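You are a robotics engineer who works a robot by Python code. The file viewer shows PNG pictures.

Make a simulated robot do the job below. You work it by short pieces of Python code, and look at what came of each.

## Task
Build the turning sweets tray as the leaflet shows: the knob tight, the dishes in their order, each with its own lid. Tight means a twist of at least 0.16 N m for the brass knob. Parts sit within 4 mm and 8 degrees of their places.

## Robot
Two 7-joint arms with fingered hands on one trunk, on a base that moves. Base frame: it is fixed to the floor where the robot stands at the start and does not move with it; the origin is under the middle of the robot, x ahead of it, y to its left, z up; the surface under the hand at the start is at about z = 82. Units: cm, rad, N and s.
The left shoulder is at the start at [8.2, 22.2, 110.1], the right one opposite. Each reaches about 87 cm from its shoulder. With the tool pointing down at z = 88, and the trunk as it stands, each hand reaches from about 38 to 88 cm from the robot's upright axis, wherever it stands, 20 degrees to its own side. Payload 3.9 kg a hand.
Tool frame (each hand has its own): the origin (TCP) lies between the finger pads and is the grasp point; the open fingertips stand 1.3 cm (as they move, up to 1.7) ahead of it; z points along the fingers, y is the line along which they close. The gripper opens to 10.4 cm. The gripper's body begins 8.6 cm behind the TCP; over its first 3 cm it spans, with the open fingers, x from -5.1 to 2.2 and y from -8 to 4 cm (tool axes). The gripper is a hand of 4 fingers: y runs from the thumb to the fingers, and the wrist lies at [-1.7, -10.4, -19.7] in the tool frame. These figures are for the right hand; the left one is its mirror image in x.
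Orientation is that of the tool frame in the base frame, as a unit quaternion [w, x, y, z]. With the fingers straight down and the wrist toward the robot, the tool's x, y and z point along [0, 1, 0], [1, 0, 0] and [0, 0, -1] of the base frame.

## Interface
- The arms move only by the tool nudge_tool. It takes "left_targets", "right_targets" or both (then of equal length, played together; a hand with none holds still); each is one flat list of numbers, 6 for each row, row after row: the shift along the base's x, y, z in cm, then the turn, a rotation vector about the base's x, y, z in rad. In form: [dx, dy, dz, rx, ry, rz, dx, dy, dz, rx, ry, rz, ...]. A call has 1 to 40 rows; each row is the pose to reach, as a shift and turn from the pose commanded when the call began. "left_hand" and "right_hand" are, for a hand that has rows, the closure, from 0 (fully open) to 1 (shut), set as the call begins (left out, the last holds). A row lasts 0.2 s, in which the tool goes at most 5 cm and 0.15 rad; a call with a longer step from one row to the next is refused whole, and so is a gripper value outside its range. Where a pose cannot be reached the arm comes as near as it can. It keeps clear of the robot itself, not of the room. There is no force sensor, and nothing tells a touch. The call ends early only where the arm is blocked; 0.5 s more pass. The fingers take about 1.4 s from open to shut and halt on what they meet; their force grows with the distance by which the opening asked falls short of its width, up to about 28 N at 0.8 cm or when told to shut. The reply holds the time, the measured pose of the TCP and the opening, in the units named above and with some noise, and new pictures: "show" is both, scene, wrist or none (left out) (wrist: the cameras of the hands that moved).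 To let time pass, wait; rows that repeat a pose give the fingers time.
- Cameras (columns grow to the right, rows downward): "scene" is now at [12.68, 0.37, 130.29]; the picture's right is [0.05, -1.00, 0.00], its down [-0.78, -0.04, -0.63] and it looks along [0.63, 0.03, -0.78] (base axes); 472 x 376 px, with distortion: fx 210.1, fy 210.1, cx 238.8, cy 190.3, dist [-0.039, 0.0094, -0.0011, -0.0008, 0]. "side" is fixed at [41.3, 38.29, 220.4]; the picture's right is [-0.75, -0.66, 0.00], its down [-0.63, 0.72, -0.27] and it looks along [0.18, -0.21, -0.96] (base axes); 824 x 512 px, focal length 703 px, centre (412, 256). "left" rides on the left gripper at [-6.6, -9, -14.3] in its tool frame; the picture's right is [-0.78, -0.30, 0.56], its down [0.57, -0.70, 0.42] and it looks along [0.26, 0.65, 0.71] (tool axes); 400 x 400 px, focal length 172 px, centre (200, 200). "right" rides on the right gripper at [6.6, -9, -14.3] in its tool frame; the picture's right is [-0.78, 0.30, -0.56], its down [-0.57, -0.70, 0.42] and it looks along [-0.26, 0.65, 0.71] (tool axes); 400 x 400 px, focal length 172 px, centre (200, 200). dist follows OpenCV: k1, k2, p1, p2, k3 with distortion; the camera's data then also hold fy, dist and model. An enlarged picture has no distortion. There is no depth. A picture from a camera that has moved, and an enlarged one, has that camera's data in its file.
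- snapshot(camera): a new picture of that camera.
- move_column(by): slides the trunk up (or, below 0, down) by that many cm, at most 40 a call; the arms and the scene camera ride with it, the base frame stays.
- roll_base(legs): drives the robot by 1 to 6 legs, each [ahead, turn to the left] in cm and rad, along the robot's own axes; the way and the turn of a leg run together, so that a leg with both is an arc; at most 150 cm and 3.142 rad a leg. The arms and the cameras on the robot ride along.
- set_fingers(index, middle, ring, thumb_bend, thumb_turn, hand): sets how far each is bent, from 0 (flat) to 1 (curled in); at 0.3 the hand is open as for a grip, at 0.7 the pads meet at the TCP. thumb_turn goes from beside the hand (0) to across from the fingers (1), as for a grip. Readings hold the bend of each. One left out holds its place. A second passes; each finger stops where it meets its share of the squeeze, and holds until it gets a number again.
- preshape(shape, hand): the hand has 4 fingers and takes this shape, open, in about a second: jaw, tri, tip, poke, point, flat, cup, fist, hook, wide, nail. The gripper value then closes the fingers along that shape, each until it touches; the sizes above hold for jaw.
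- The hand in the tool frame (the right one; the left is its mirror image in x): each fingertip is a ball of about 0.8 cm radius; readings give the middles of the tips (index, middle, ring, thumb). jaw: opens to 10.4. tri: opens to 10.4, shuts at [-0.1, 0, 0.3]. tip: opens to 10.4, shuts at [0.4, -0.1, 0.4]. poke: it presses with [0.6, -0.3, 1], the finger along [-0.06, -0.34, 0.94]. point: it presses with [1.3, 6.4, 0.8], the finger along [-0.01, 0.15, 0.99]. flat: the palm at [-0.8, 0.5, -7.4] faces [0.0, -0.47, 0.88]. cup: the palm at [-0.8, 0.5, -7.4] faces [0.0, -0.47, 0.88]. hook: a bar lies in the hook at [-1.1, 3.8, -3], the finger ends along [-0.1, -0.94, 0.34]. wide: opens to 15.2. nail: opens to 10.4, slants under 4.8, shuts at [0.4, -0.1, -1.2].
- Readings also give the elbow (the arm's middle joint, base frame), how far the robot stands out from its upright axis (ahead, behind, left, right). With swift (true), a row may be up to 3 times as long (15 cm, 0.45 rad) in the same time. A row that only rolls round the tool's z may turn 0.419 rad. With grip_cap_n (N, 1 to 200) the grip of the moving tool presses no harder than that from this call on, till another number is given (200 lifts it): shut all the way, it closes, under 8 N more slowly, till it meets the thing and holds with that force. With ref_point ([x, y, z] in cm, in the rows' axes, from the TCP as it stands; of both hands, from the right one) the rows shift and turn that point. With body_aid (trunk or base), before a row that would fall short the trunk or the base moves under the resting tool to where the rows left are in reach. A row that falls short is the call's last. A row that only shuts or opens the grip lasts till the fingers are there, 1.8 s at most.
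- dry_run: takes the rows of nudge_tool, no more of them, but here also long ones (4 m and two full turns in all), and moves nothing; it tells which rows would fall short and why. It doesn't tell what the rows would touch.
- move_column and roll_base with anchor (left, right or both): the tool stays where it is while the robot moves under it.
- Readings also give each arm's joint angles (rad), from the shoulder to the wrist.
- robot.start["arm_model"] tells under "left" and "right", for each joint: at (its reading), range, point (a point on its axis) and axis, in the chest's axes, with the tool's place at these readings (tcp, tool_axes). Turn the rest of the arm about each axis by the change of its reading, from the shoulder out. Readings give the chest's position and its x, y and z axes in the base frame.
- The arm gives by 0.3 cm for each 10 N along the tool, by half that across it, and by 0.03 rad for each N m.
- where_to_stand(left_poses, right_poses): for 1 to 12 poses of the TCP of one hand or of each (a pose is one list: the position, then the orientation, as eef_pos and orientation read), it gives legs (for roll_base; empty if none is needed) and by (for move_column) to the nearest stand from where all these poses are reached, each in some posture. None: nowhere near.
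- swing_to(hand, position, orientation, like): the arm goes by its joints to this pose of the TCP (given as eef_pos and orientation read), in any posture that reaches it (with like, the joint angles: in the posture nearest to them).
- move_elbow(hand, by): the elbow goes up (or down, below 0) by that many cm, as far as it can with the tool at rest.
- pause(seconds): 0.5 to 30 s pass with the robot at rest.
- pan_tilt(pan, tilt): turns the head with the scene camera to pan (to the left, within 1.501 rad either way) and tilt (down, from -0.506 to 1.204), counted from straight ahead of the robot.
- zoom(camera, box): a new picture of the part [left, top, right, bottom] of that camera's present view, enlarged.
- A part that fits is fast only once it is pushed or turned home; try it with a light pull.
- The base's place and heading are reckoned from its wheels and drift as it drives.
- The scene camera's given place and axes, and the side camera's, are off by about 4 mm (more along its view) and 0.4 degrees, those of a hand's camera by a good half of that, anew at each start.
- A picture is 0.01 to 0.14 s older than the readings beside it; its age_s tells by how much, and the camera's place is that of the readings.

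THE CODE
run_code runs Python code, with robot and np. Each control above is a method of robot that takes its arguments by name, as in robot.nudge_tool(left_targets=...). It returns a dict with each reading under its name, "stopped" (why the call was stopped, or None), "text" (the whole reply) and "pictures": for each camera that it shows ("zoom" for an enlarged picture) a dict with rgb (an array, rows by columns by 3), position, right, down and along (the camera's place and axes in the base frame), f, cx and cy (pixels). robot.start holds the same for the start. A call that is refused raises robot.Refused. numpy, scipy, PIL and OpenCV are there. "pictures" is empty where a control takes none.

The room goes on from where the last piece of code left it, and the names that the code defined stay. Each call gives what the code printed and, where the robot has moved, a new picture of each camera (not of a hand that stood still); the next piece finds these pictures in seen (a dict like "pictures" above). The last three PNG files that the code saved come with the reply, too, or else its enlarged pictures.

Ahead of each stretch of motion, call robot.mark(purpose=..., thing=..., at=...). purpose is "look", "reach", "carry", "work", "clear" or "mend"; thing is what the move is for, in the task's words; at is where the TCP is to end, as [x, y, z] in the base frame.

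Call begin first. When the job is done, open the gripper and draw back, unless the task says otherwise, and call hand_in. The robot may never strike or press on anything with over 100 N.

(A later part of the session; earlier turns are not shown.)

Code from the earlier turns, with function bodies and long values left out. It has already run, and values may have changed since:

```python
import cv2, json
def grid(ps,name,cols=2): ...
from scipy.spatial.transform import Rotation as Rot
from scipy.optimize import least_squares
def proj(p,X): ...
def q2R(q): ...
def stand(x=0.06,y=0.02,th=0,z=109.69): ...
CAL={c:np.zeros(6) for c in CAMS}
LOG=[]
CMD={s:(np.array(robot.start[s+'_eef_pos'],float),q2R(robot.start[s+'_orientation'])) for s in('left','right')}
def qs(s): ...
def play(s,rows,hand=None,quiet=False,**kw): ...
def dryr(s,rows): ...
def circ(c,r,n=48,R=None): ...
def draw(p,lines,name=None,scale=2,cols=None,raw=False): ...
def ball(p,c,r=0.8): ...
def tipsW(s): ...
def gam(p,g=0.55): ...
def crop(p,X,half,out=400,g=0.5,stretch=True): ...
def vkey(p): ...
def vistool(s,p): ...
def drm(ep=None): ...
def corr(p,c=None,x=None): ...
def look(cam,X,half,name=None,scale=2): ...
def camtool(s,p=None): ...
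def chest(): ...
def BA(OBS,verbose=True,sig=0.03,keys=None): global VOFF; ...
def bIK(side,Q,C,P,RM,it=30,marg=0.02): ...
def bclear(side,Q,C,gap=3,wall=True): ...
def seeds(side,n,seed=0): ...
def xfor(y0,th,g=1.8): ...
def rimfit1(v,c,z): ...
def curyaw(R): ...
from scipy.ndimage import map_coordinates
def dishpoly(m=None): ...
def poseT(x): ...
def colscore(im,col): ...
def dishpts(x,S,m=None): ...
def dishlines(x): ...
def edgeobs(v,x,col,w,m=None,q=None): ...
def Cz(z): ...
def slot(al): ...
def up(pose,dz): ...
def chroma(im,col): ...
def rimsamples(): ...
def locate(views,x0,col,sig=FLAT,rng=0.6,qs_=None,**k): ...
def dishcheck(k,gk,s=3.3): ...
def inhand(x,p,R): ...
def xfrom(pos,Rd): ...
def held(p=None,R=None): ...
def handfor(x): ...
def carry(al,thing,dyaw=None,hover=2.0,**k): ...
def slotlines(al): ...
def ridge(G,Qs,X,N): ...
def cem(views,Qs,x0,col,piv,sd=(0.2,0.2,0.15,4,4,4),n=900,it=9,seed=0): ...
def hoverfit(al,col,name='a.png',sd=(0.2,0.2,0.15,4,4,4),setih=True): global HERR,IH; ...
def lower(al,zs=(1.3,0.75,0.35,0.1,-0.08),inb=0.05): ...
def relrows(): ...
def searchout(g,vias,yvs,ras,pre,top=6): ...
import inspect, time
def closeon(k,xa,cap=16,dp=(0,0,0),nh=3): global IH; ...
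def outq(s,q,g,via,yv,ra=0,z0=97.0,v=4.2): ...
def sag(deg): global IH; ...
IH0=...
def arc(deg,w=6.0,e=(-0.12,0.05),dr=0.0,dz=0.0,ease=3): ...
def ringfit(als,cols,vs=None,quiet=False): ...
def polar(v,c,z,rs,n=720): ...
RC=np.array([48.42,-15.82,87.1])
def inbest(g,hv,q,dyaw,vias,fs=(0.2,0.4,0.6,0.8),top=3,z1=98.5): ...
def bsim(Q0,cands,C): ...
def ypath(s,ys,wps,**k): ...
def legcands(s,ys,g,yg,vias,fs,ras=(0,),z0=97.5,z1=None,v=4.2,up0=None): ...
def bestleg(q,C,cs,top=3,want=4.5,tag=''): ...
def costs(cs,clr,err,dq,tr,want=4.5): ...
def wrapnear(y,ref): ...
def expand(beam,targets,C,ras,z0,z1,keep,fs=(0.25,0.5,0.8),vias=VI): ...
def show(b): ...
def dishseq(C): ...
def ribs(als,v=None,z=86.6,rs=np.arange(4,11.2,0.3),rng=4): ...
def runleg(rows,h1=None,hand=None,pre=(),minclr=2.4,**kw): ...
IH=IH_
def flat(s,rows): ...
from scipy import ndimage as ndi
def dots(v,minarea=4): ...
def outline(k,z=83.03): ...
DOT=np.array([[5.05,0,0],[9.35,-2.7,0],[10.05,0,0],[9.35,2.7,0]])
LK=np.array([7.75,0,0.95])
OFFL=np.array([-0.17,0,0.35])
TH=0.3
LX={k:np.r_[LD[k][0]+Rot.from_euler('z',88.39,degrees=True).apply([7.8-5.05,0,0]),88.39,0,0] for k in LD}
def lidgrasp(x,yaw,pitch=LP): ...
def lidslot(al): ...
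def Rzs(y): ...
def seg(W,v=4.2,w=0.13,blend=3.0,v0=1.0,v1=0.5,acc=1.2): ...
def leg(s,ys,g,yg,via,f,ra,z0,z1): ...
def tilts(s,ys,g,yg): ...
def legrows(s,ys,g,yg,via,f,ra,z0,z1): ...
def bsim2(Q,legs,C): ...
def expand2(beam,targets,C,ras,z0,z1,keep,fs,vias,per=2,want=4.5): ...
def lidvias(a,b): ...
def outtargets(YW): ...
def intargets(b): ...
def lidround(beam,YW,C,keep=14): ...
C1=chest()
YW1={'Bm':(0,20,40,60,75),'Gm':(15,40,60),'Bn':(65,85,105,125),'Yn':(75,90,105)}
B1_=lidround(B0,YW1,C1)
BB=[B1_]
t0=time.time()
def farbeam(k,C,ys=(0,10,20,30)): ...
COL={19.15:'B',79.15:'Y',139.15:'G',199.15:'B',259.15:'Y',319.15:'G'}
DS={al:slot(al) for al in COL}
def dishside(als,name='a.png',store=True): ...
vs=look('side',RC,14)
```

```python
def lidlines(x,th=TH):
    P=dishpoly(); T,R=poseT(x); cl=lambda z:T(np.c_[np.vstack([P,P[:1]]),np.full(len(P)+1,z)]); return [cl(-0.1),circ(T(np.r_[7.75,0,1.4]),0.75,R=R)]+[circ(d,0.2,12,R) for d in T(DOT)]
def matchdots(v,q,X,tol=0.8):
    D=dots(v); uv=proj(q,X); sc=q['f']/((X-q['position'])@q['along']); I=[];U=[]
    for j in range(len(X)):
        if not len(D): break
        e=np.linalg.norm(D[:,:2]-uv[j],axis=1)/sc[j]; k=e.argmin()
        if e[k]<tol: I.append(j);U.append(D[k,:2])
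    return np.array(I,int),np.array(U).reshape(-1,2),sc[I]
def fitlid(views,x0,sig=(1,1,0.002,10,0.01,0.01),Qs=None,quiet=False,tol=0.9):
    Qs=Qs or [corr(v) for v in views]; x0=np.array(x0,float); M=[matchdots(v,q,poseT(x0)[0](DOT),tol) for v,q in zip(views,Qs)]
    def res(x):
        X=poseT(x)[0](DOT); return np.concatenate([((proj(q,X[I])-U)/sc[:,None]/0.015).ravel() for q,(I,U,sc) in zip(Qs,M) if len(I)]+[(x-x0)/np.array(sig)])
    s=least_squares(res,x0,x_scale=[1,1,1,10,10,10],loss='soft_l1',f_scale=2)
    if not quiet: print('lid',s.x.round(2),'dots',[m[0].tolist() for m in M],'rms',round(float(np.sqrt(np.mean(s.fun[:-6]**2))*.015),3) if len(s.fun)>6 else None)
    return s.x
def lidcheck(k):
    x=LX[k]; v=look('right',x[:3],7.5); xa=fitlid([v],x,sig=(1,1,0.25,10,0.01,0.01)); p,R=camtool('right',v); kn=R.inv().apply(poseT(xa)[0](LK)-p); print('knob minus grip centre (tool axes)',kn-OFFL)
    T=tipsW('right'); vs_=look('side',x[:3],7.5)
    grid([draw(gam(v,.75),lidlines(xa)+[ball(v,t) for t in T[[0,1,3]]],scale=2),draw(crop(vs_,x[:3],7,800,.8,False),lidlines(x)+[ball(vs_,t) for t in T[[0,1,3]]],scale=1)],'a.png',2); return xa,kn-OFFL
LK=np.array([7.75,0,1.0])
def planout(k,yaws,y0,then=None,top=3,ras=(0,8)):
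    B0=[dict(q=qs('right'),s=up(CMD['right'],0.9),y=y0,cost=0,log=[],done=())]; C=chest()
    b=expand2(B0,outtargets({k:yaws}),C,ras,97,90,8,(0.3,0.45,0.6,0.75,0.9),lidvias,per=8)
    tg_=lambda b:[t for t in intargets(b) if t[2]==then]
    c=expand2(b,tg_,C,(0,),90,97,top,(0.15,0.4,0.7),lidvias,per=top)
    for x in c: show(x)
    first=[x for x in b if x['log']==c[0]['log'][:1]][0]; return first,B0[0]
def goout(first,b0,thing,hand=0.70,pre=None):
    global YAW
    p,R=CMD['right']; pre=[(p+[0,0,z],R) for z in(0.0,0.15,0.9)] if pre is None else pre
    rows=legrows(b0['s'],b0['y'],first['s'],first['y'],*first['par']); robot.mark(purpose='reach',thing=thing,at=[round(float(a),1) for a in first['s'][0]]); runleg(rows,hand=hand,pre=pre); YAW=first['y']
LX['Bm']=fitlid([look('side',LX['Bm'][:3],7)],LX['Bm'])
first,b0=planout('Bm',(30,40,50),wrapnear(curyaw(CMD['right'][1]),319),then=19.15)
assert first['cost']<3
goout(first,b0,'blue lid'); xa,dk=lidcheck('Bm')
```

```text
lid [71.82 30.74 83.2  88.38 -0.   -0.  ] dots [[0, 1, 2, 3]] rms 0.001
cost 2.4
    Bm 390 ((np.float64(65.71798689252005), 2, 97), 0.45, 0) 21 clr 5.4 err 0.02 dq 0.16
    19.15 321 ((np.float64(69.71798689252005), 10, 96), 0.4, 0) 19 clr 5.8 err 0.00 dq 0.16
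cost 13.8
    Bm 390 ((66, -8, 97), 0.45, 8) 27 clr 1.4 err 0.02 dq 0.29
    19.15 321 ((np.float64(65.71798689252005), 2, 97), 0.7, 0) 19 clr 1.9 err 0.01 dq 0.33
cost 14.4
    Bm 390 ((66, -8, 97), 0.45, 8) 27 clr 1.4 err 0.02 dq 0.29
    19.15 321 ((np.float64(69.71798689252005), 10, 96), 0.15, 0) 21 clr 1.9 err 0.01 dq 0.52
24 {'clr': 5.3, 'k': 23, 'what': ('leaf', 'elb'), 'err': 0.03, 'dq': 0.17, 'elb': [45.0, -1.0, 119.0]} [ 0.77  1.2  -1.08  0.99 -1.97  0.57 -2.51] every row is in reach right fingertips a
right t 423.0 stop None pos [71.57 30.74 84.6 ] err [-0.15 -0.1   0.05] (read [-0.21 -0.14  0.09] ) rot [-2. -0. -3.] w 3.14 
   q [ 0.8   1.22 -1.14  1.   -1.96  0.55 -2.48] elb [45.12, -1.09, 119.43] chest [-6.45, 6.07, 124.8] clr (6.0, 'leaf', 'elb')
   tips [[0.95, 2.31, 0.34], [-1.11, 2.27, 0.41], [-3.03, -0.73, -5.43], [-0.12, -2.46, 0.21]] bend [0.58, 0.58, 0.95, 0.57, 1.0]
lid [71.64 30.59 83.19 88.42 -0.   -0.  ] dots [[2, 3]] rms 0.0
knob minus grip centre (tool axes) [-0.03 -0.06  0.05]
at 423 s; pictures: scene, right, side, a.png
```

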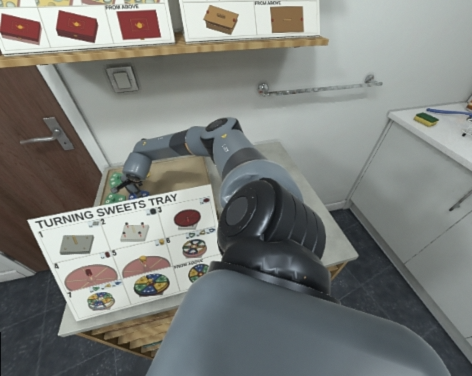

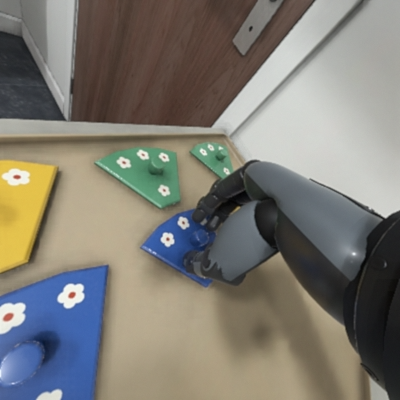

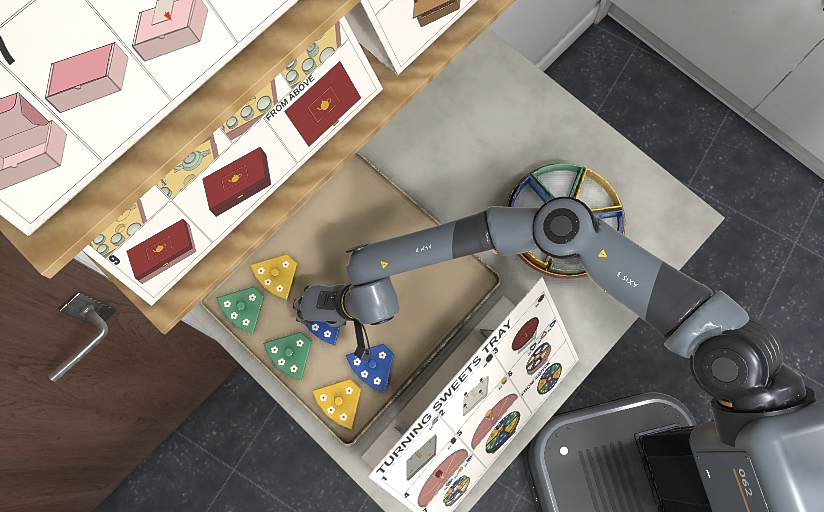

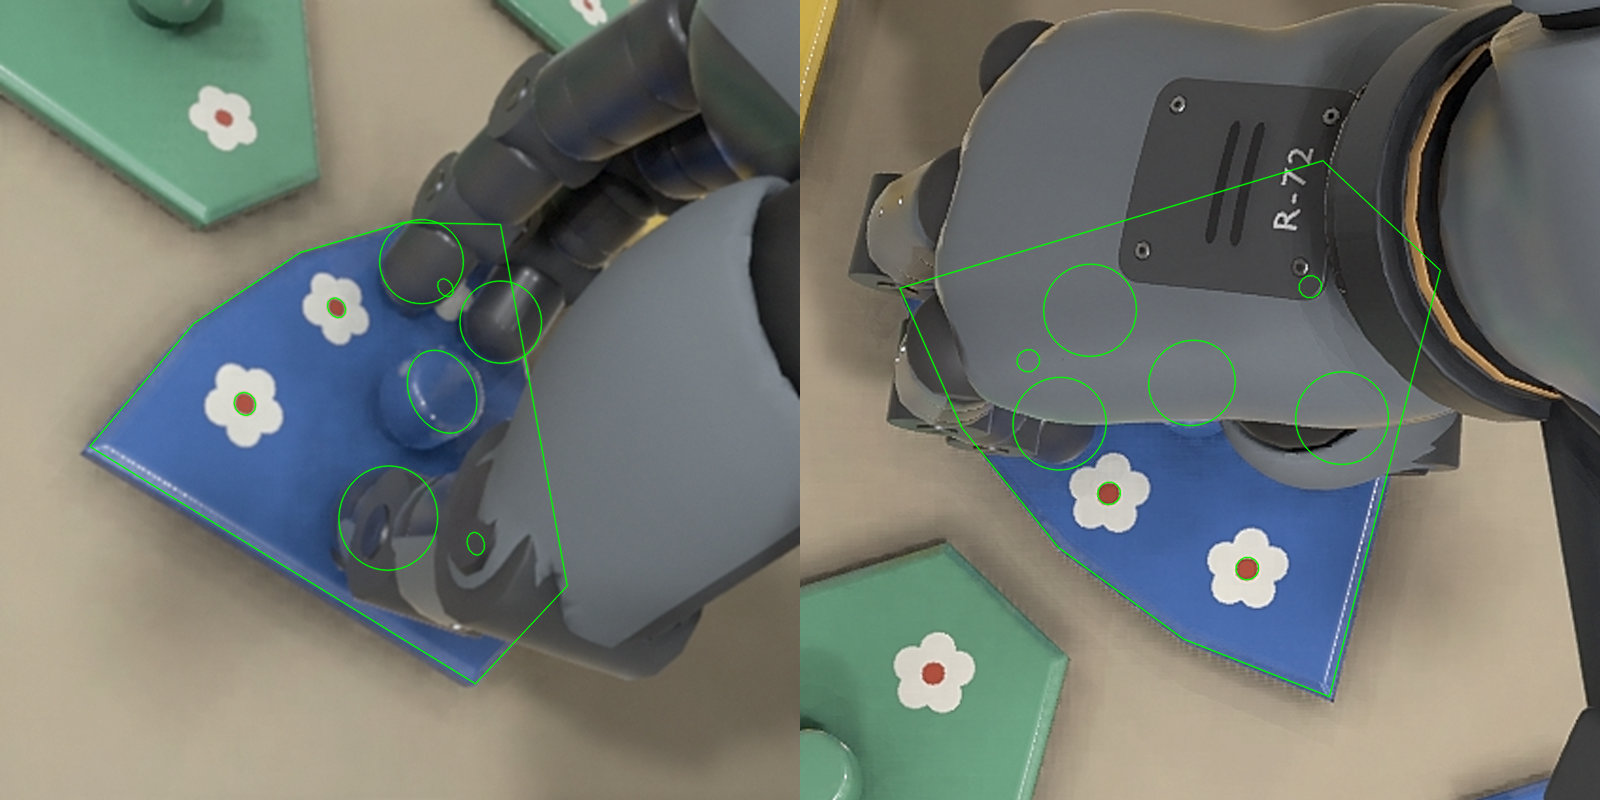

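```python
PL=dishpoly(); LSM=np.array([(i,t) for i in range(7) for t in np.linspace(0.12,0.88,max(3,int(np.linalg.norm(PL[(i+1)%7]-PL[i])/0.45)))])
def lidedgepts(x,S,front):
    i=S[:,0].astype(int); A,B=PL[i],PL[(i+1)%7]; e=(B-A)/np.linalg.norm(B-A,axis=1)[:,None]; T,R=poseT(x); z=np.where(front,-TH,-0.1)
    return T(np.c_[A+(B-A)*S[:,1:2],z]),R.apply(np.c_[e,0*z]),R.apply(np.c_[e[:,1],-e[:,0],0*z])
def lidedges(v,q,x,col,w=0.2):
    X,E,N=lidedgepts(x,LSM,np.zeros(len(LSM),bool)); front=((q['position']-X)*N).sum(1)>0; X,E,N=lidedgepts(x,LSM,front); uv=proj(q,X); t=proj(q,X+0.1*E)-uv; t/=np.linalg.norm(t,axis=1)[:,None]
    n=np.c_[t[:,1],-t[:,0]]; n*=np.sign(((proj(q,X+0.1*N)-uv)*n).sum(1))[:,None]; sc=q['f']/((X-q['position'])@q['along'])
    g=cv2.GaussianBlur(colscore(v['rgb'],col),(0,0),0.6); s=np.linspace(-w-0.12,w+0.12,61); PP=uv[:,None]+n[:,None]*s[None,:,None]*sc[:,None,None]-0.5
    F=np.mean([map_coordinates(g,[PP[...,1]+d*t[:,1:]*sc[:,None],PP[...,0]+d*t[:,:1]*sc[:,None]],order=1,cval=np.nan) for d in(-0.1,0,0.1)],0)
    k_=max(2,int(round(0.06/(s[1]-s[0])))); D=F[:,:-2*k_]-F[:,2*k_:]; sm=s[k_:-k_]; ok=np.isfinite(D).all(1); D=np.nan_to_num(D); j=D.argmax(1); mx=D.max(1)
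    W=np.maximum(D-0.6*mx[:,None],0)*(np.abs(sm[None]-sm[j][:,None])<0.12); off=(W*sm).sum(1)/np.maximum(W.sum(1),1e-9); ok&=(mx>0.18)&(np.abs(off)<w)&(F[np.arange(len(F)),j]>0.3)
    return dict(S=LSM[ok],front=front[ok],uv=(uv+n*(off*sc)[:,None])[ok],n=n[ok],sc=sc[ok],off=off[ok])
def rob(e,s): e=e/s; return np.sign(e)*1.5*np.sqrt(np.log1p((e/1.5)**2))*0.5
def fitlid2(views,x0,col,sig=(0.5,0.5,0.3,6,4,4),Qs=None,ws=(0.3,0.15),quiet=False,tol=0.9):
    Qs=Qs or [corr(v) for v in views]; x0=np.array(x0,float); x=fitlid(views,x0,sig=tuple(sig[:4])+(0.7,0.7),Qs=Qs,quiet=True,tol=tol); M=[matchdots(v,q,poseT(x)[0](DOT),0.5) for v,q in zip(views,Qs)]
    for w in ws:
        O=[lidedges(v,q,x,col,w) for v,q in zip(views,Qs)]
        def res(x,full=False):
            X=poseT(x)[0](DOT); d=[((proj(q,X[I])-U)/sc[:,None]).ravel() for q,(I,U,sc) in zip(Qs,M) if len(I)]; e=[((proj(q,lidedgepts(x,o['S'],o['front'])[0])-o['uv'])*o['n']).sum(1)/o['sc'] for q,o in zip(Qs,O) if len(o['S'])]
            d=np.concatenate(d+[[0]]); e=np.concatenate(e+[[0]])
            return (d,e) if full else np.r_[d/0.025,rob(e,0.04),(x-x0)/np.array(sig)]
        x=least_squares(res,x,x_scale=[1,1,1,10,10,10]).x
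    d,e=res(x,True)
    if not quiet: print('lid',x.round(2),'dots',[m[0].tolist() for m in M],'rms %.3f'%np.sqrt(np.mean(d**2)),'edges',[len(o['S']) for o in O],'med %.3f'%np.median(np.abs(e)))
    return x
print('before closing'); v=look('right',xa[:3],7.5); x_=fitlid2([v],xa,'B')
def closelid(k,xa,cap=22):
    global IH
    p,R=CMD['right']; play('right',[(p,R)]*2,hand=1,grip_cap_n=cap)
    v=look('right',xa[:3],7.5); xb=fitlid2([v],xa,k[0]); IH=inhand(xb,*camtool('right',v)); print('moved by',(xb-xa).round(2),'in hand',IH[0])
    draw(gam(v,.75),lidlines(xb),'a.png',scale=2); return xb
xb=closelid('Bm',x_)
```

```text
before closing
lid [71.59 30.58 83.2  88.33  0.8   0.43] dots [[2, 3]] rms 0.007 edges [39] med 0.016
right t 424.7 stop None pos [71.58 30.74 84.56] err [-0.14 -0.09  0.01] (read [-0.21 -0.13  0.05] ) rot [-1. -0. -2.] w 0.55 
   q [ 0.8   1.22 -1.14  1.   -1.96  0.55 -2.48] elb [45.12, -1.09, 119.43] chest [-6.44, 6.1, 124.8] clr (5.9, 'leaf', 'elb')
   tips [[0.72, 0.72, 0.39], [-1.04, 0.99, 0.52], [-3.05, -0.63, -5.68], [-0.04, -1.33, 0.26]] bend [0.7, 0.69, 0.97, 0.66, 1.0]
lid [71.64 30.53 83.21 87.99  0.54  0.03] dots [[2, 3]] rms 0.008 edges [38] med 0.014
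moved by [ 0.05 -0.05  0.01 -0.34 -0.26 -0.4 ] in hand [-0.21 -0.11  1.35]
at 425 s; pictures: scene, right, side, a.png
```

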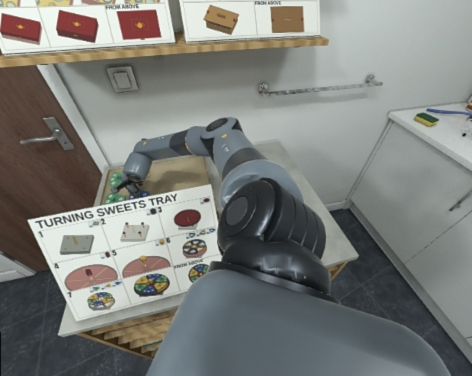

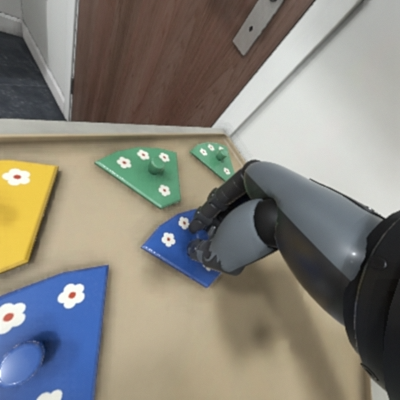

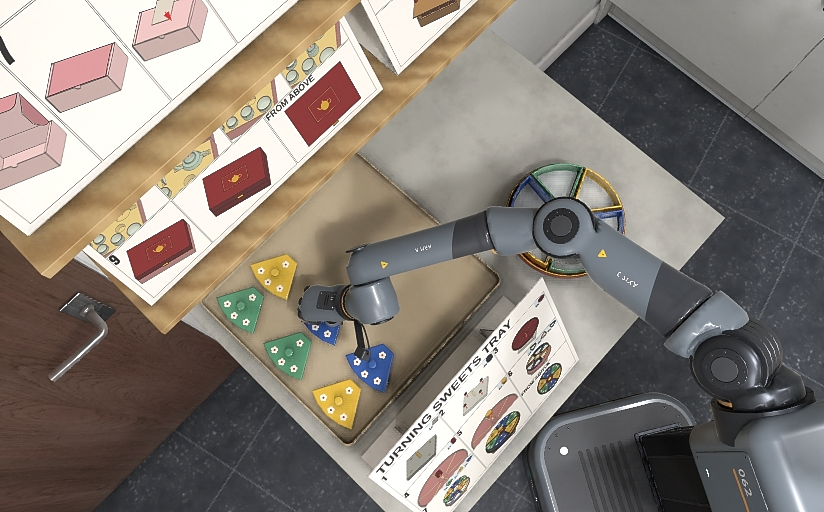

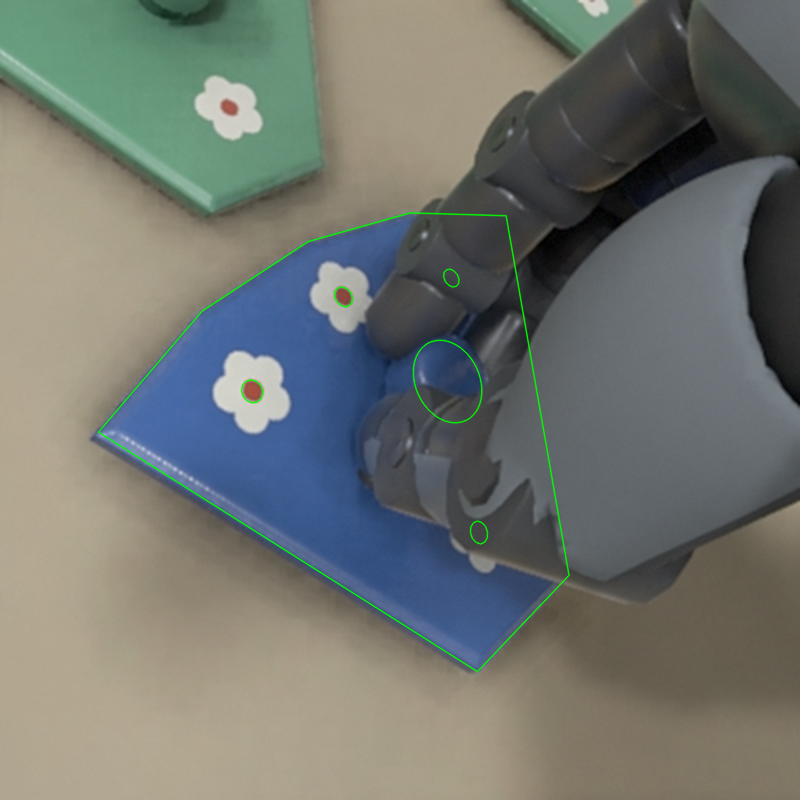

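```python
def seat(al,dz=0): return DS[al]+[0,0,TH+dz,0,0,0]
def carrylid(al,thing,hover=1.6,ys=None,top=2,dd=None):
    global YAW
    s=CMD['right']; y0=wrapnear(curyaw(s[1]),YAW); hv=handfor(seat(al,hover)); d=(curyaw(hv[1])-y0+180)%360-180
    tg_=lambda b:[(hv,y0+e,al) for e in ((d,d-360*np.sign(d)) if dd is None else (wrapnear(d,dd),)) if abs(e)<255]
    b0=dict(q=qs('right'),s=s,y=y0,cost=0,log=[],done=()); c=expand2([b0],tg_,chest(),(0,),90,97,top,(0.15,0.3,0.45,0.6,0.75),lidvias,per=top)
    for x in c: show(x)
    assert c[0]['cost']<4.5
    rows=legrows(s,y0,hv,c[0]['y'],*c[0]['par']); robot.mark(purpose='carry',thing=thing,at=[round(float(a),1) for a in hv[0]-[0,0,hover]]); runleg(rows); YAW=c[0]['y']
LIDON={}
def inpoly(uv,P):
    from matplotlib.path import Path
    return Path(P).contains_points(uv)
def inpoly(uv,P): P=np.asarray(P,np.float32).reshape(-1,1,2); return np.array([cv2.pointPolygonTest(P,(float(a),float(b)),True) for a,b in uv])
def camfix(v,xl=None,quiet=False,skip=()):
    """pose of a hand picture from the rims of open dishes and the dots of lids that are on"""
    y=np.zeros(6)
    for w in (0.45,0.2,0.13):
        q=corr(v,x=CAL['right']+y); O=[]; M=[]
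        for al in DS:
            if al in skip: continue
            if al in LIDON:
                X=poseT(LIDON[al])[0](DOT); I,U,sc=matchdots(v,q,X,0.7)
                if len(I): M.append((X[I],U,sc))
                continue
            o=edgeobs(v,DS[al],COL[al],w,q=q)
            if len(o['S']) and xl is not None:
                m=inpoly(o['uv'],proj(q,lidlines(xl)[0]))/o['sc']<-0.35; o={k:(a[m] if k in('S','uv','n','sc') else a) for k,a in o.items()}
            if len(o['S']): O.append((dishpts(DS[al],o['S'])[0],o))
        def res(y,full=False):
            q=corr(v,x=CAL['right']+y); e=np.concatenate([((proj(q,X)-o['uv'])*o['n']).sum(1)/o['sc'] for X,o in O]+[[0]]); d=np.concatenate([((proj(q,X)-U)/sc[:,None]).ravel() for X,U,sc in M]+[[0]])
            return (e,d) if full else np.r_[rob(e,0.05),rob(d,0.015)*1.5,y[:3]/0.0015,y[3:]/0.15]
        y=least_squares(res,y,x_scale=[.001]*3+[.1]*3).x
    e,d=res(y,True); q=corr(v,x=CAL['right']+y); VOFF[vkey(v)]=CAL['right']+y; p,R=vistool('right',v)
    if not quiet: print('camfix edges',len(e)-1,'med %.3f'%np.median(np.abs(e)),'dots',(len(d)-1)//2,'rms %.3f'%np.sqrt(np.mean(d**2)),'shift',p-camtool('right',v)[0],'vs cmd',p-CMD['right'][0])
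    return q,p,R
def rawview(v,q): w=dict(v); w.update({k:q[k] for k in('position','right','down','along')}); return w
def lidover(al,setih=True,name='a.png',sig=(0.5,0.5,0.3,6,4,4),skip=()):
    global IH
    x0=held(*camtool('right')); vw=look('right',np.r_[(2*x0[:2]+RC[:2])/3,89],13); qw,p,R=camfix(vw,x0,skip=skip); x0=held(p,R)
    vr=look('right',x0[:3],7.5); qr=corr(vr,x=VOFF[vkey(vw)]) if vkey(vr)==vkey(vw) else None
    if qr is None:
        p1,R1=camtool('right',vr); q1=corr(vr); dR=R*R1.inv(); qr=dict(q1); qr.update(position=p+dR.apply(q1['position']-p1),**{k:dR.apply(q1[k]) for k in('right','down','along')})
    vs_=look('side',x0[:3],7.5); x=fitlid2([vr,vs_],x0,COL[al],sig=sig,Qs=[qr,corr(vs_)]); d=x-seat(al); d[3]=(d[3]+180)%360-180; print('predicted',x0.round(2),'\n lid minus seat',d.round(2))
    if setih: IH=inhand(x,*CMD['right'])
    grid([draw(rawview(gam(vr,.75),qr),lidlines(x)+dishlines(DS[al])[:1],scale=2,raw=True,cols=[(0,255,0)]*6+[(255,0,255)]),draw(crop(vs_,x[:3],7.2,800,.8,False),lidlines(x)+dishlines(DS[al])[:1],scale=1,cols=[(0,255,0)]*6+[(255,0,255)])],name,2)
    draw(rawview(gam(vw,.75),qw),[dishlines(DS[a])[0] for a in DS],'b.png',scale=2,raw=True); return x
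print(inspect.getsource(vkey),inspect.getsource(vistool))
carrylid(19.15,'blue lid')
x=lidover(19.15,skip=(319.15,))
```

```text
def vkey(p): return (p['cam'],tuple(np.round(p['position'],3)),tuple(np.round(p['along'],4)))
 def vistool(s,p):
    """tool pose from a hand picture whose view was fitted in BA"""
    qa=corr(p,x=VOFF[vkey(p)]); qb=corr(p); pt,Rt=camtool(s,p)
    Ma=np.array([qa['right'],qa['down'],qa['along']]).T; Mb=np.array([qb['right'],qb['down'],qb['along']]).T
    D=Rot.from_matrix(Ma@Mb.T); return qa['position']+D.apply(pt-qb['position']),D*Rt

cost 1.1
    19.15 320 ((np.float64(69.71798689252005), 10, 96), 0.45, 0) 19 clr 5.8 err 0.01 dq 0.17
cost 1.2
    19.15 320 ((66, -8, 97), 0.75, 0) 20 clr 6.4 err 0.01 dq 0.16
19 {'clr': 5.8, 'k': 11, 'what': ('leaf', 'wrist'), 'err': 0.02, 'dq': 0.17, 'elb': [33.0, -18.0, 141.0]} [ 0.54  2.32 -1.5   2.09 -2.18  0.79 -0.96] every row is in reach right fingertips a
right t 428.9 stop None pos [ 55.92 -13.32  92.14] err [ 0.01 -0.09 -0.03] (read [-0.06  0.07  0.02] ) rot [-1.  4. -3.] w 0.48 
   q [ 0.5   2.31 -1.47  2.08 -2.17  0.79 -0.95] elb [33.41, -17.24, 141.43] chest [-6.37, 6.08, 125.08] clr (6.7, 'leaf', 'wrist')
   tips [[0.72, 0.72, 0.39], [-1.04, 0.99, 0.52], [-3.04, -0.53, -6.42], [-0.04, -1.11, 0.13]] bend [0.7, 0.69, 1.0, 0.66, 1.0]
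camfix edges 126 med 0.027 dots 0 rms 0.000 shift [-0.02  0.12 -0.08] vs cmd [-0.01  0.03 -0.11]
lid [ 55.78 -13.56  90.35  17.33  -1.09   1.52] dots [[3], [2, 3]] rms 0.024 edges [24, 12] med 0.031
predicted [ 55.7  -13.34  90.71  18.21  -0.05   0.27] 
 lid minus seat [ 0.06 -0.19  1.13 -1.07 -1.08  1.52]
at 429 s; pictures: scene, right, side, a.png, b.png
```

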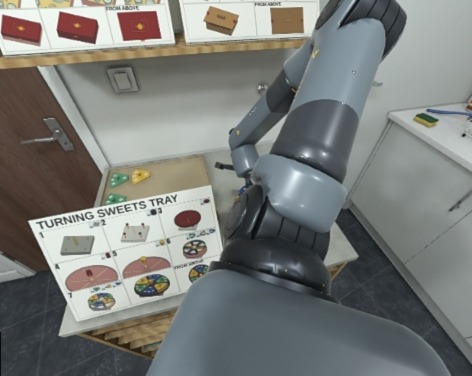

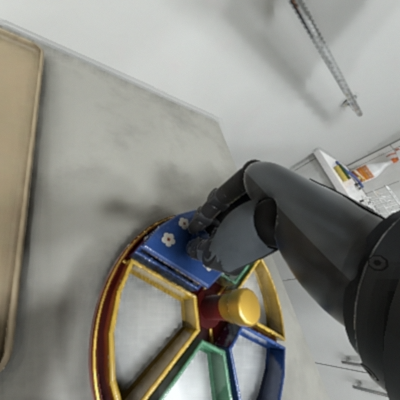

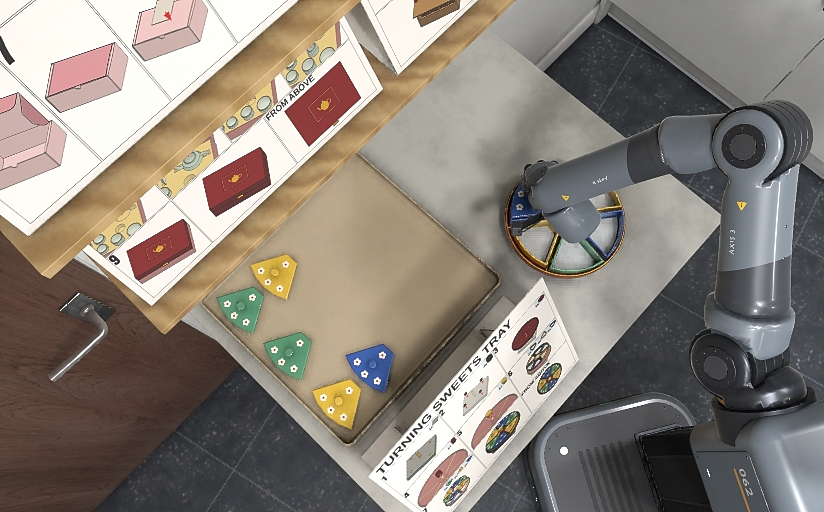

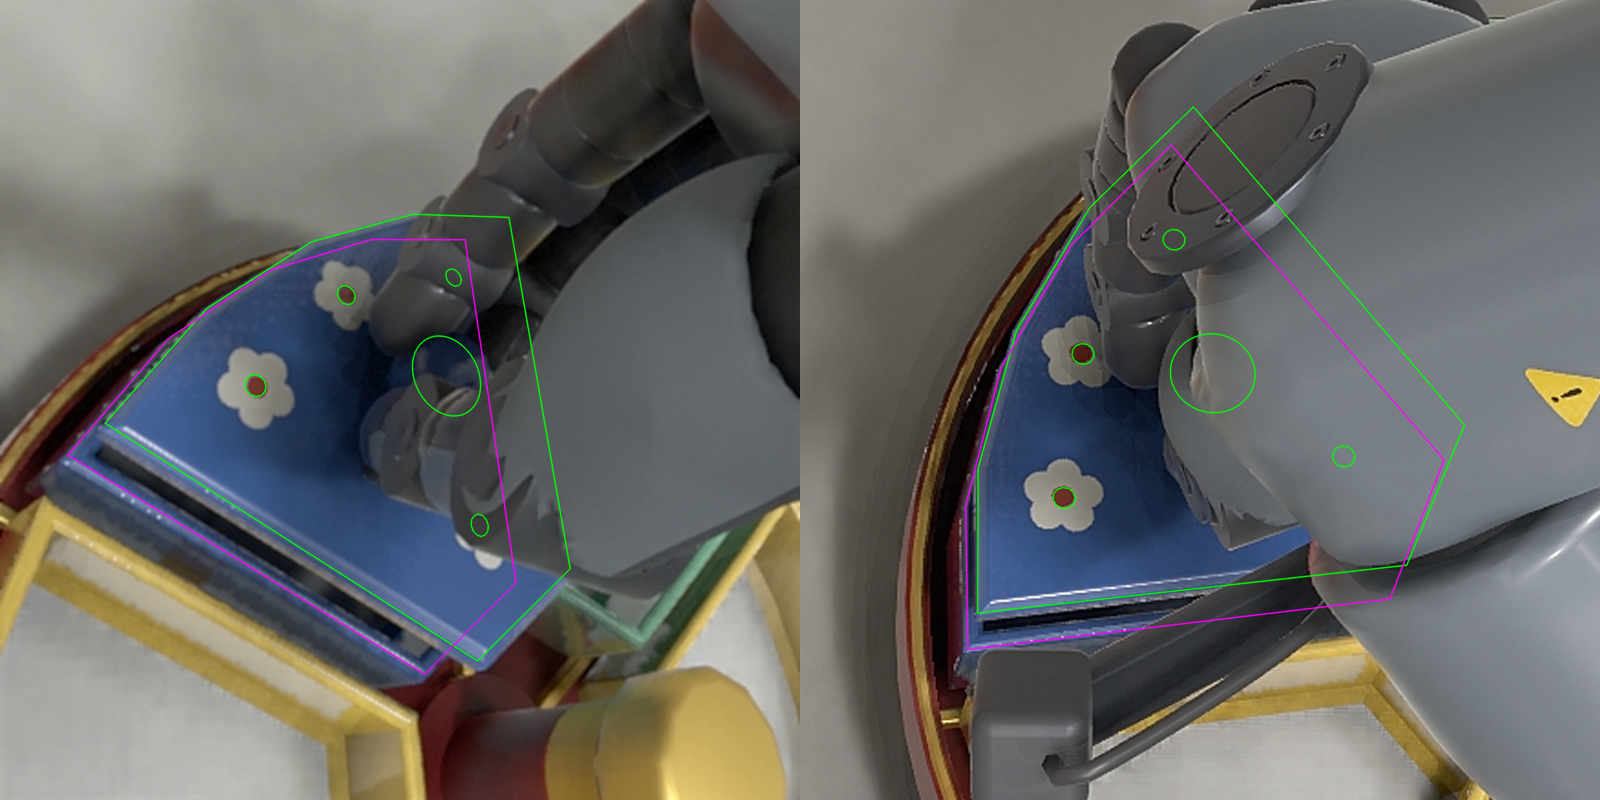

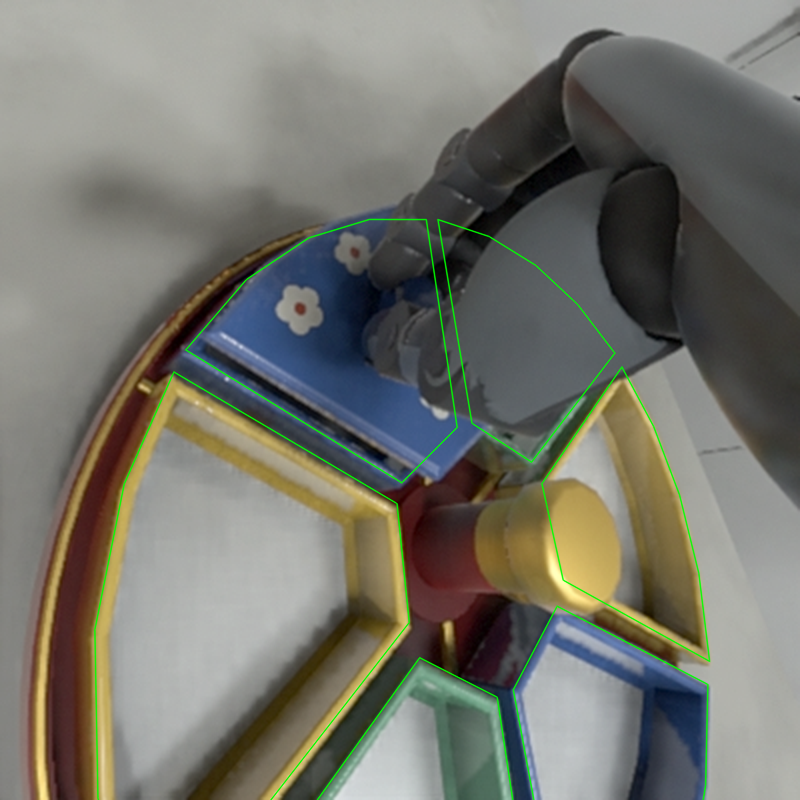

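```python
def matchdots(v,q,X,tol=0.8):
    im=v['rgb'].astype(float); r,g_,b=im[...,0],im[...,1],im[...,2]; red=(r-g_)/(r+12); uv=proj(q,X); dv=X-q['position']; sc=q['f']/(dv@q['along']); I=[];U=[]; H,W=red.shape
    lab,n=ndi.label((red>0.28)&((g_-b)/(r+12)<0.2))
    for j in range(len(X)):
        k=int((tol+0.7)*sc[j]); u0,v0=int(uv[j,0]),int(uv[j,1])
        if not(0<u0<W and 0<v0<H) or sc[j]<0: continue
        s=(slice(max(v0-k,0),v0+k),slice(max(u0-k,0),u0+k)); A0=np.pi*(0.2*sc[j])**2*abs(dv[j,2])/np.linalg.norm(dv[j]); best=None
        for l in np.unique(lab[s]):
            if l==0: continue
            M=lab[s]==l; A=M.sum()
            if not 0.55*A0<A<1.7*A0+4: continue
            d=ndi.distance_transform_edt(~M); rr=np.sqrt(A/np.pi); ring=(d>max(1.2,0.35*rr))&(d<=max(2.2,0.8*rr)); px=im[s][ring]; gm=g_[s][M].mean()
            if (((px.max(1)-px.min(1))/(px.max(1)+10)<0.3)&(px[:,1]>1.25*gm)).mean()<0.8: continue
            w=np.clip((red[s]-np.median(red[s][ring]))/(np.median(red[s][M])-np.median(red[s][ring])),0,1)*(d<=max(1.5,0.3*rr)); yy,xx=np.mgrid[:w.shape[0],:w.shape[1]]
            c=np.array([(w*xx).sum()/w.sum()+s[1].start+0.5,(w*yy).sum()/w.sum()+s[0].start+0.5]); e=np.linalg.norm(c-uv[j])/sc[j]
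            if e<tol and (best is None or e<best[0]): best=(e,c)
        if best: I.append(j);U.append(best[1])
    return np.array(I,int),np.array(U).reshape(-1,2),sc[np.array(I,int)]
def lidover(al,setih=True,name='a.png',sd=(0.04,0.8),skip=(),ref=None):
    """joint fit: hand pose (from rims and lids that are on) and the lid, whose pose in the hand is IH0 give or take sd"""
    global IH,HP
    def heldx(p,R,dl=np.zeros(6)):
        Q=Rot.from_rotvec(np.radians(dl[3:])); return xfrom(p+R.apply(OFFL+dl[:3]+Q.apply(IH0[0]-OFFL)),R*Q*IH0[1])
    x0=heldx(*camtool('right')); vw=look('right',np.r_[(2*x0[:2]+RC[:2])/3,89],13); vr=look('right',x0[:3],7.5); vs_=look('side',x0[:3],7.5); qs_=corr(vs_); p0,R0=camtool('right',vw); qw0=corr(vw); p1,R1=camtool('right',vr); qr0=corr(vr)
    def move(q,pa,Ra,p,R): dR=R*Ra.inv(); o=dict(q); o.update(position=p+dR.apply(q['position']-pa),**{k:dR.apply(q[k]) for k in('right','down','along')}); return o
    def unpack(y): p=p0+y[:3]; R=Rot.from_rotvec(np.radians(y[3:6]))*R0; return p,R,move(qw0,p0,R0,p,R),move(qr0,p1,R1,p,R),heldx(p,R,y[6:])
    y=np.zeros(12); sig=np.r_[[0.15]*3,[0.2]*3,[sd[0]]*3,[sd[1]]*3]
    for w in (0.45,0.2,0.13):
        p,R,qw,qr,x=unpack(y); O=[];M=[]
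        for a in DS:
            if a in skip: continue
            if a in LIDON and a!=al:
                X=poseT(LIDON[a])[0](DOT); I,U,sc=matchdots(vw,qw,X,0.7)
                if len(I): M.append((X[I],U,sc))
                continue
            o=edgeobs(vw,DS[a],COL[a],w,q=qw)
            if len(o['S']): m=inpoly(o['uv'],proj(qw,lidlines(x)[0]))/o['sc']<-0.35; o={k:(b[m] if k in('S','uv','n','sc') else b) for k,b in o.items()}
            if len(o['S']): O.append((dishpts(DS[a],o['S'])[0],o))
        Xd=poseT(x)[0](DOT); Mr=matchdots(vr,qr,Xd,0.7); Ms=matchdots(vs_,qs_,Xd,0.8)
        def res(y,full=False):
            p,R,qw,qr,x=unpack(y); Xd=poseT(x)[0](DOT); e=np.concatenate([((proj(qw,X)-o['uv'])*o['n']).sum(1)/o['sc'] for X,o in O]+[[0]]); d=np.concatenate([((proj(qw,X)-U)/sc[:,None]).ravel() for X,U,sc in M]+[[0]])
            f=lambda q,m:((proj(q,Xd[m[0]])-m[1])/m[2][:,None]).ravel() if len(m[0]) else np.zeros(1); dr,ds=f(qr,Mr),f(qs_,Ms)
            return (e,d,dr,ds) if full else np.r_[rob(e,0.05)*0.7,rob(d,0.02)*1.5,dr/0.025,ds/0.02,y/sig]
        y=least_squares(res,y,x_scale=sig).x
    e,d,dr,ds=res(y,True); p,R,qw,qr,x=unpack(y); HP=(p,R); rms=lambda a:np.sqrt(np.mean(a**2))
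    print('rims %d med %.3f | lids on %d rms %.3f | hand dots %s %.3f | side dots %s %.3f'%(len(e)-1,np.median(np.abs(e)),(len(d)-1)//2,rms(d),Mr[0].tolist(),rms(dr),Ms[0].tolist(),rms(ds)))
    dd=x-seat(al); dd[3]=(dd[3]+180)%360-180; print('hand vs cmd',(p-CMD['right'][0]).round(2),'slip in hand',y[6:].round(2),'\nLID MINUS SEAT',dd.round(2))
    if setih: IH=inhand(x,*CMD['right'])
    cols=[(0,255,0)]*6+[(255,0,255)]
    grid([draw(rawview(gam(vr,.7),qr),lidlines(x)+dishlines(DS[al])[:1],scale=2,raw=True,cols=cols),draw(crop(vs_,x[:3],7.2,800,.8,False),lidlines(x)+dishlines(DS[al])[:1],scale=1,cols=cols)],name,2); return x
IH0=(np.array([-0.21,-0.11,1.35]),None); vtmp=None
# the in-hand pose as measured at the pick
pp,RR=[(drm()[0].apply(np.array(l['right_eef_pos']))+drm()[1],drm()[0]*q2R(l['right_orientation'])) for l in LOG if abs(l.get('time',0)-424.7)<0.06][-1]
IH0=(np.array([-0.21,-0.11,1.35]),inhand(xb,pp,RR)[1])
x=lidover(19.15,skip=(319.15,))
```

```text
rims 112 med 0.026 | lids on 0 rms 0.000 | hand dots [2, 3] 0.015 | side dots [2, 3] 0.009
hand vs cmd [ 0.05  0.   -0.04] slip in hand [-0.02  0.02  0.01  0.34 -0.17  0.33] 
LID MINUS SEAT [ 0.03 -0.01  1.54 -0.7   0.2   0.79]
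at 429 s; pictures: a.png
```

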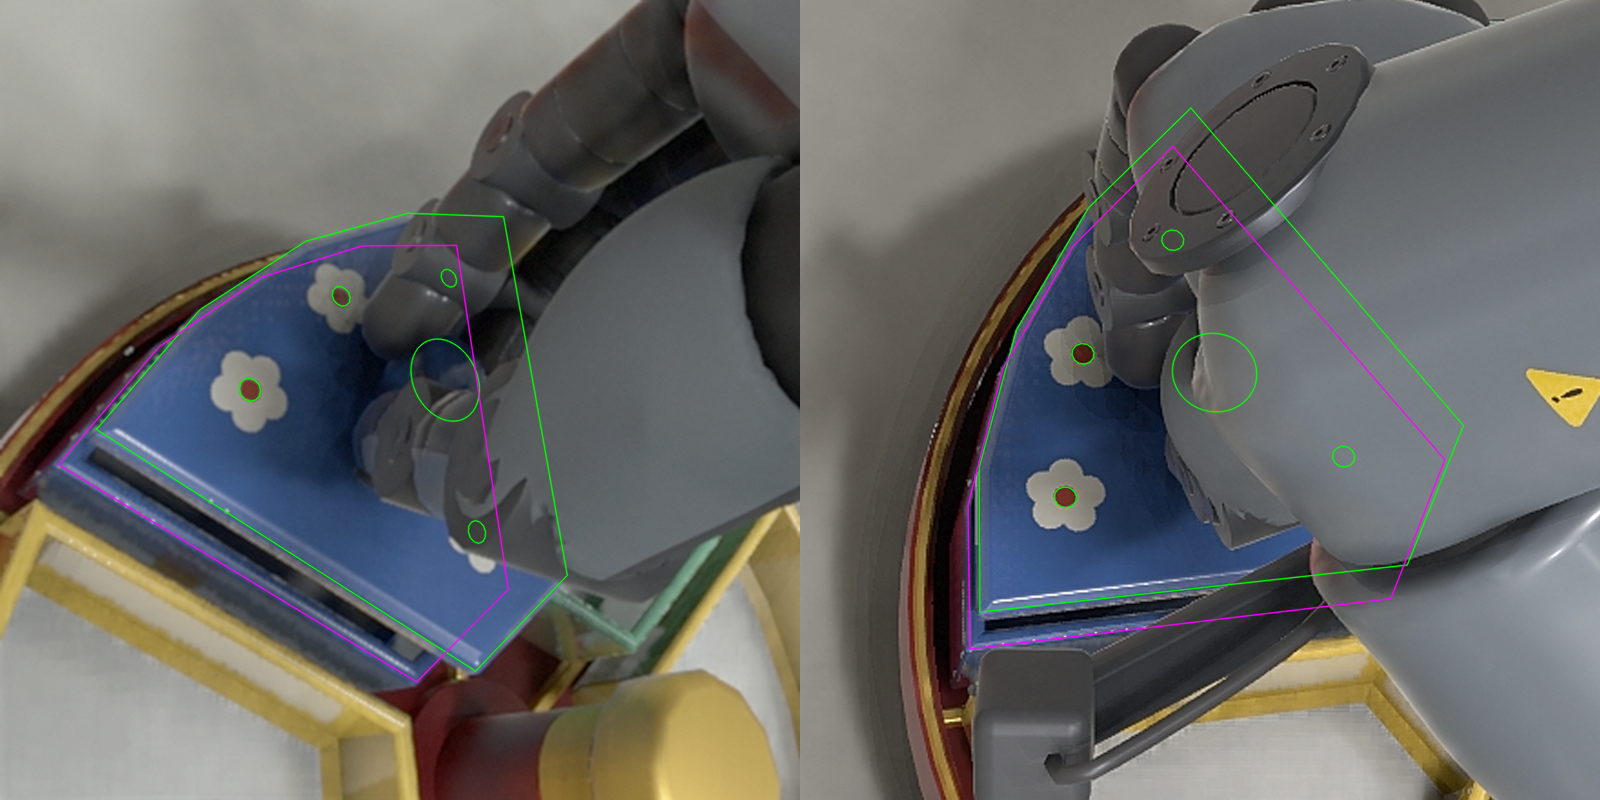

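```python
def lidgo(al,zs,dxy=(0,0),**kw):
    rows=[handfor(seat(al,z)+[dxy[0],dxy[1],0,0,0,0]) for z in zs]; t=dryr('right',rows); assert t.startswith('every'),t; play('right',rows,**kw)
robot.mark(purpose='work',thing='blue lid',at=[round(float(a),1) for a in handfor(seat(19.15))[0]])
lidgo(19.15,(1.0,0.55,0.25,0.05,-0.15,-0.4,-0.6,-0.6))
x=lidover(19.15,setih=False,sd=(0.15,1.5),skip=(319.15,))
```

```text
right t 430.6 stop None pos [ 55.88 -13.05  90.59] err [0.02 0.15 0.56] (read [0.02 0.07 0.71] ) rot [ 0. -8.  5.] w 0.53 
   q [ 0.49  2.25 -1.48  2.08 -2.27  0.8  -0.86] elb [34.48, -17.07, 140.56] chest [-6.71, 6.26, 125.18] clr (6.2, 'leaf', 'wrist')
   tips [[0.72, 0.72, 0.39], [-1.04, 0.99, 0.52], [-3.04, -0.53, -6.42], [-0.04, -1.11, 0.13]] bend [0.7, 0.69, 1.0, 0.66, 1.0]
rims 107 med 0.046 | lids on 0 rms 0.000 | hand dots [2, 3] 0.007 | side dots [2, 3] 0.004
hand vs cmd [0.05 0.06 0.53] slip in hand [-0.05  0.11  0.08  0.26 -0.25  0.59] 
LID MINUS SEAT [ 0.08 -0.02 -0.1   0.2  -0.16 -0.72]
at 431 s; pictures: scene, right, side, a.png
```

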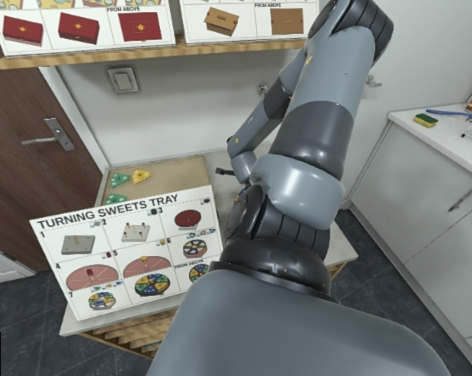

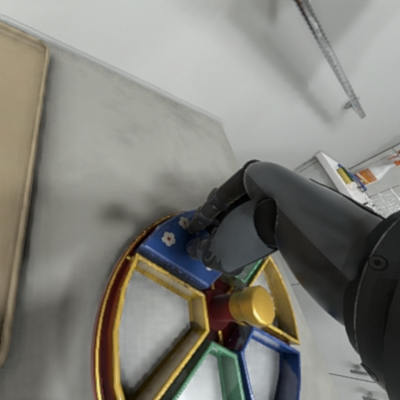

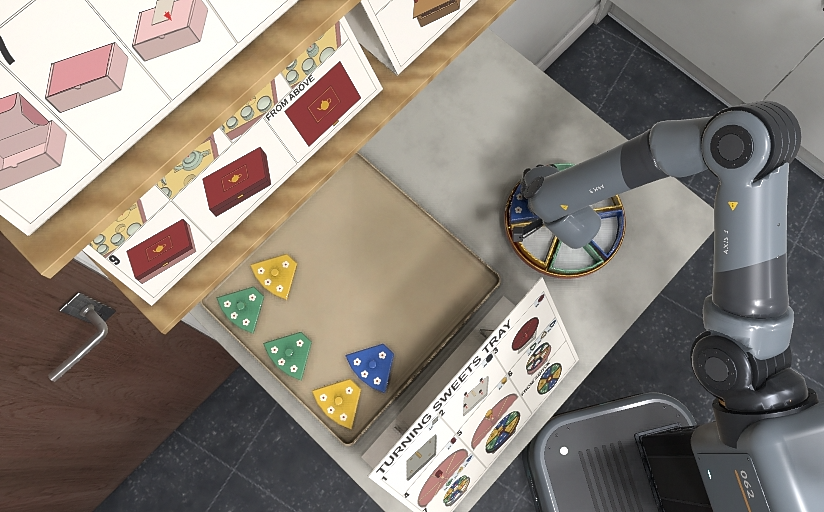

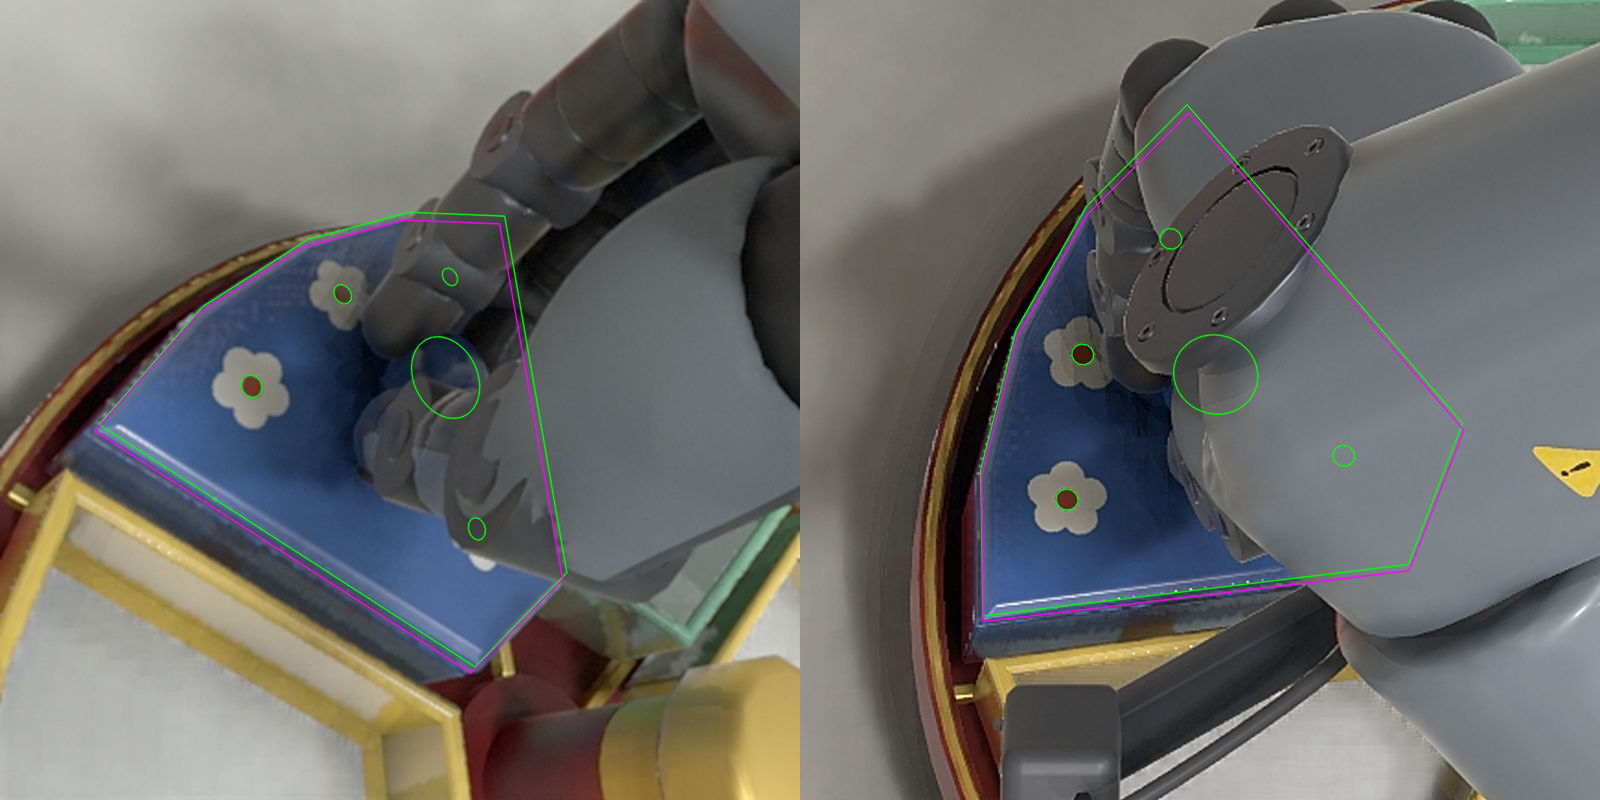

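```python
vpress=look('right',x[:3],7.5)
lidgo(19.15,(-0.2,0.15,0.4))
x2=lidover(19.15,setih=False,sd=(0.1,1.5),skip=(319.15,19.15))
vpull=look('right',x2[:3],7.5); grid([draw(gam(vpress,.6),[],scale=2),draw(gam(vpull,.6),[],scale=2)],'b.png',2)
```

```text
right t 431.8 stop None pos [ 55.69 -13.09  91.03] err [-0.17  0.11  0.01] (read [-0.21  0.13  0.06] ) rot [-0.  1.  1.] w 0.5 
   q [ 0.48  2.27 -1.47  2.09 -2.25  0.8  -0.87] elb [34.12, -17.22, 141.07] chest [-6.46, 6.11, 125.1] clr (6.4, 'leaf', 'wrist')
   tips [[0.72, 0.72, 0.39], [-1.04, 0.99, 0.52], [-3.04, -0.53, -6.42], [-0.04, -1.11, 0.13]] bend [0.7, 0.69, 1.0, 0.66, 1.0]
rims 102 med 0.016 | lids on 0 rms 0.000 | hand dots [3] 0.016 | side dots [2, 3] 0.010
hand vs cmd [-0.05  0.05 -0.04] slip in hand [-0.04  0.08  0.04 -0.35 -0.51  0.51] 
LID MINUS SEAT [-0.05 -0.02  0.37  0.11 -0.7  -0.52]
at 432 s; pictures: scene, right, side, a.png, b.png
```

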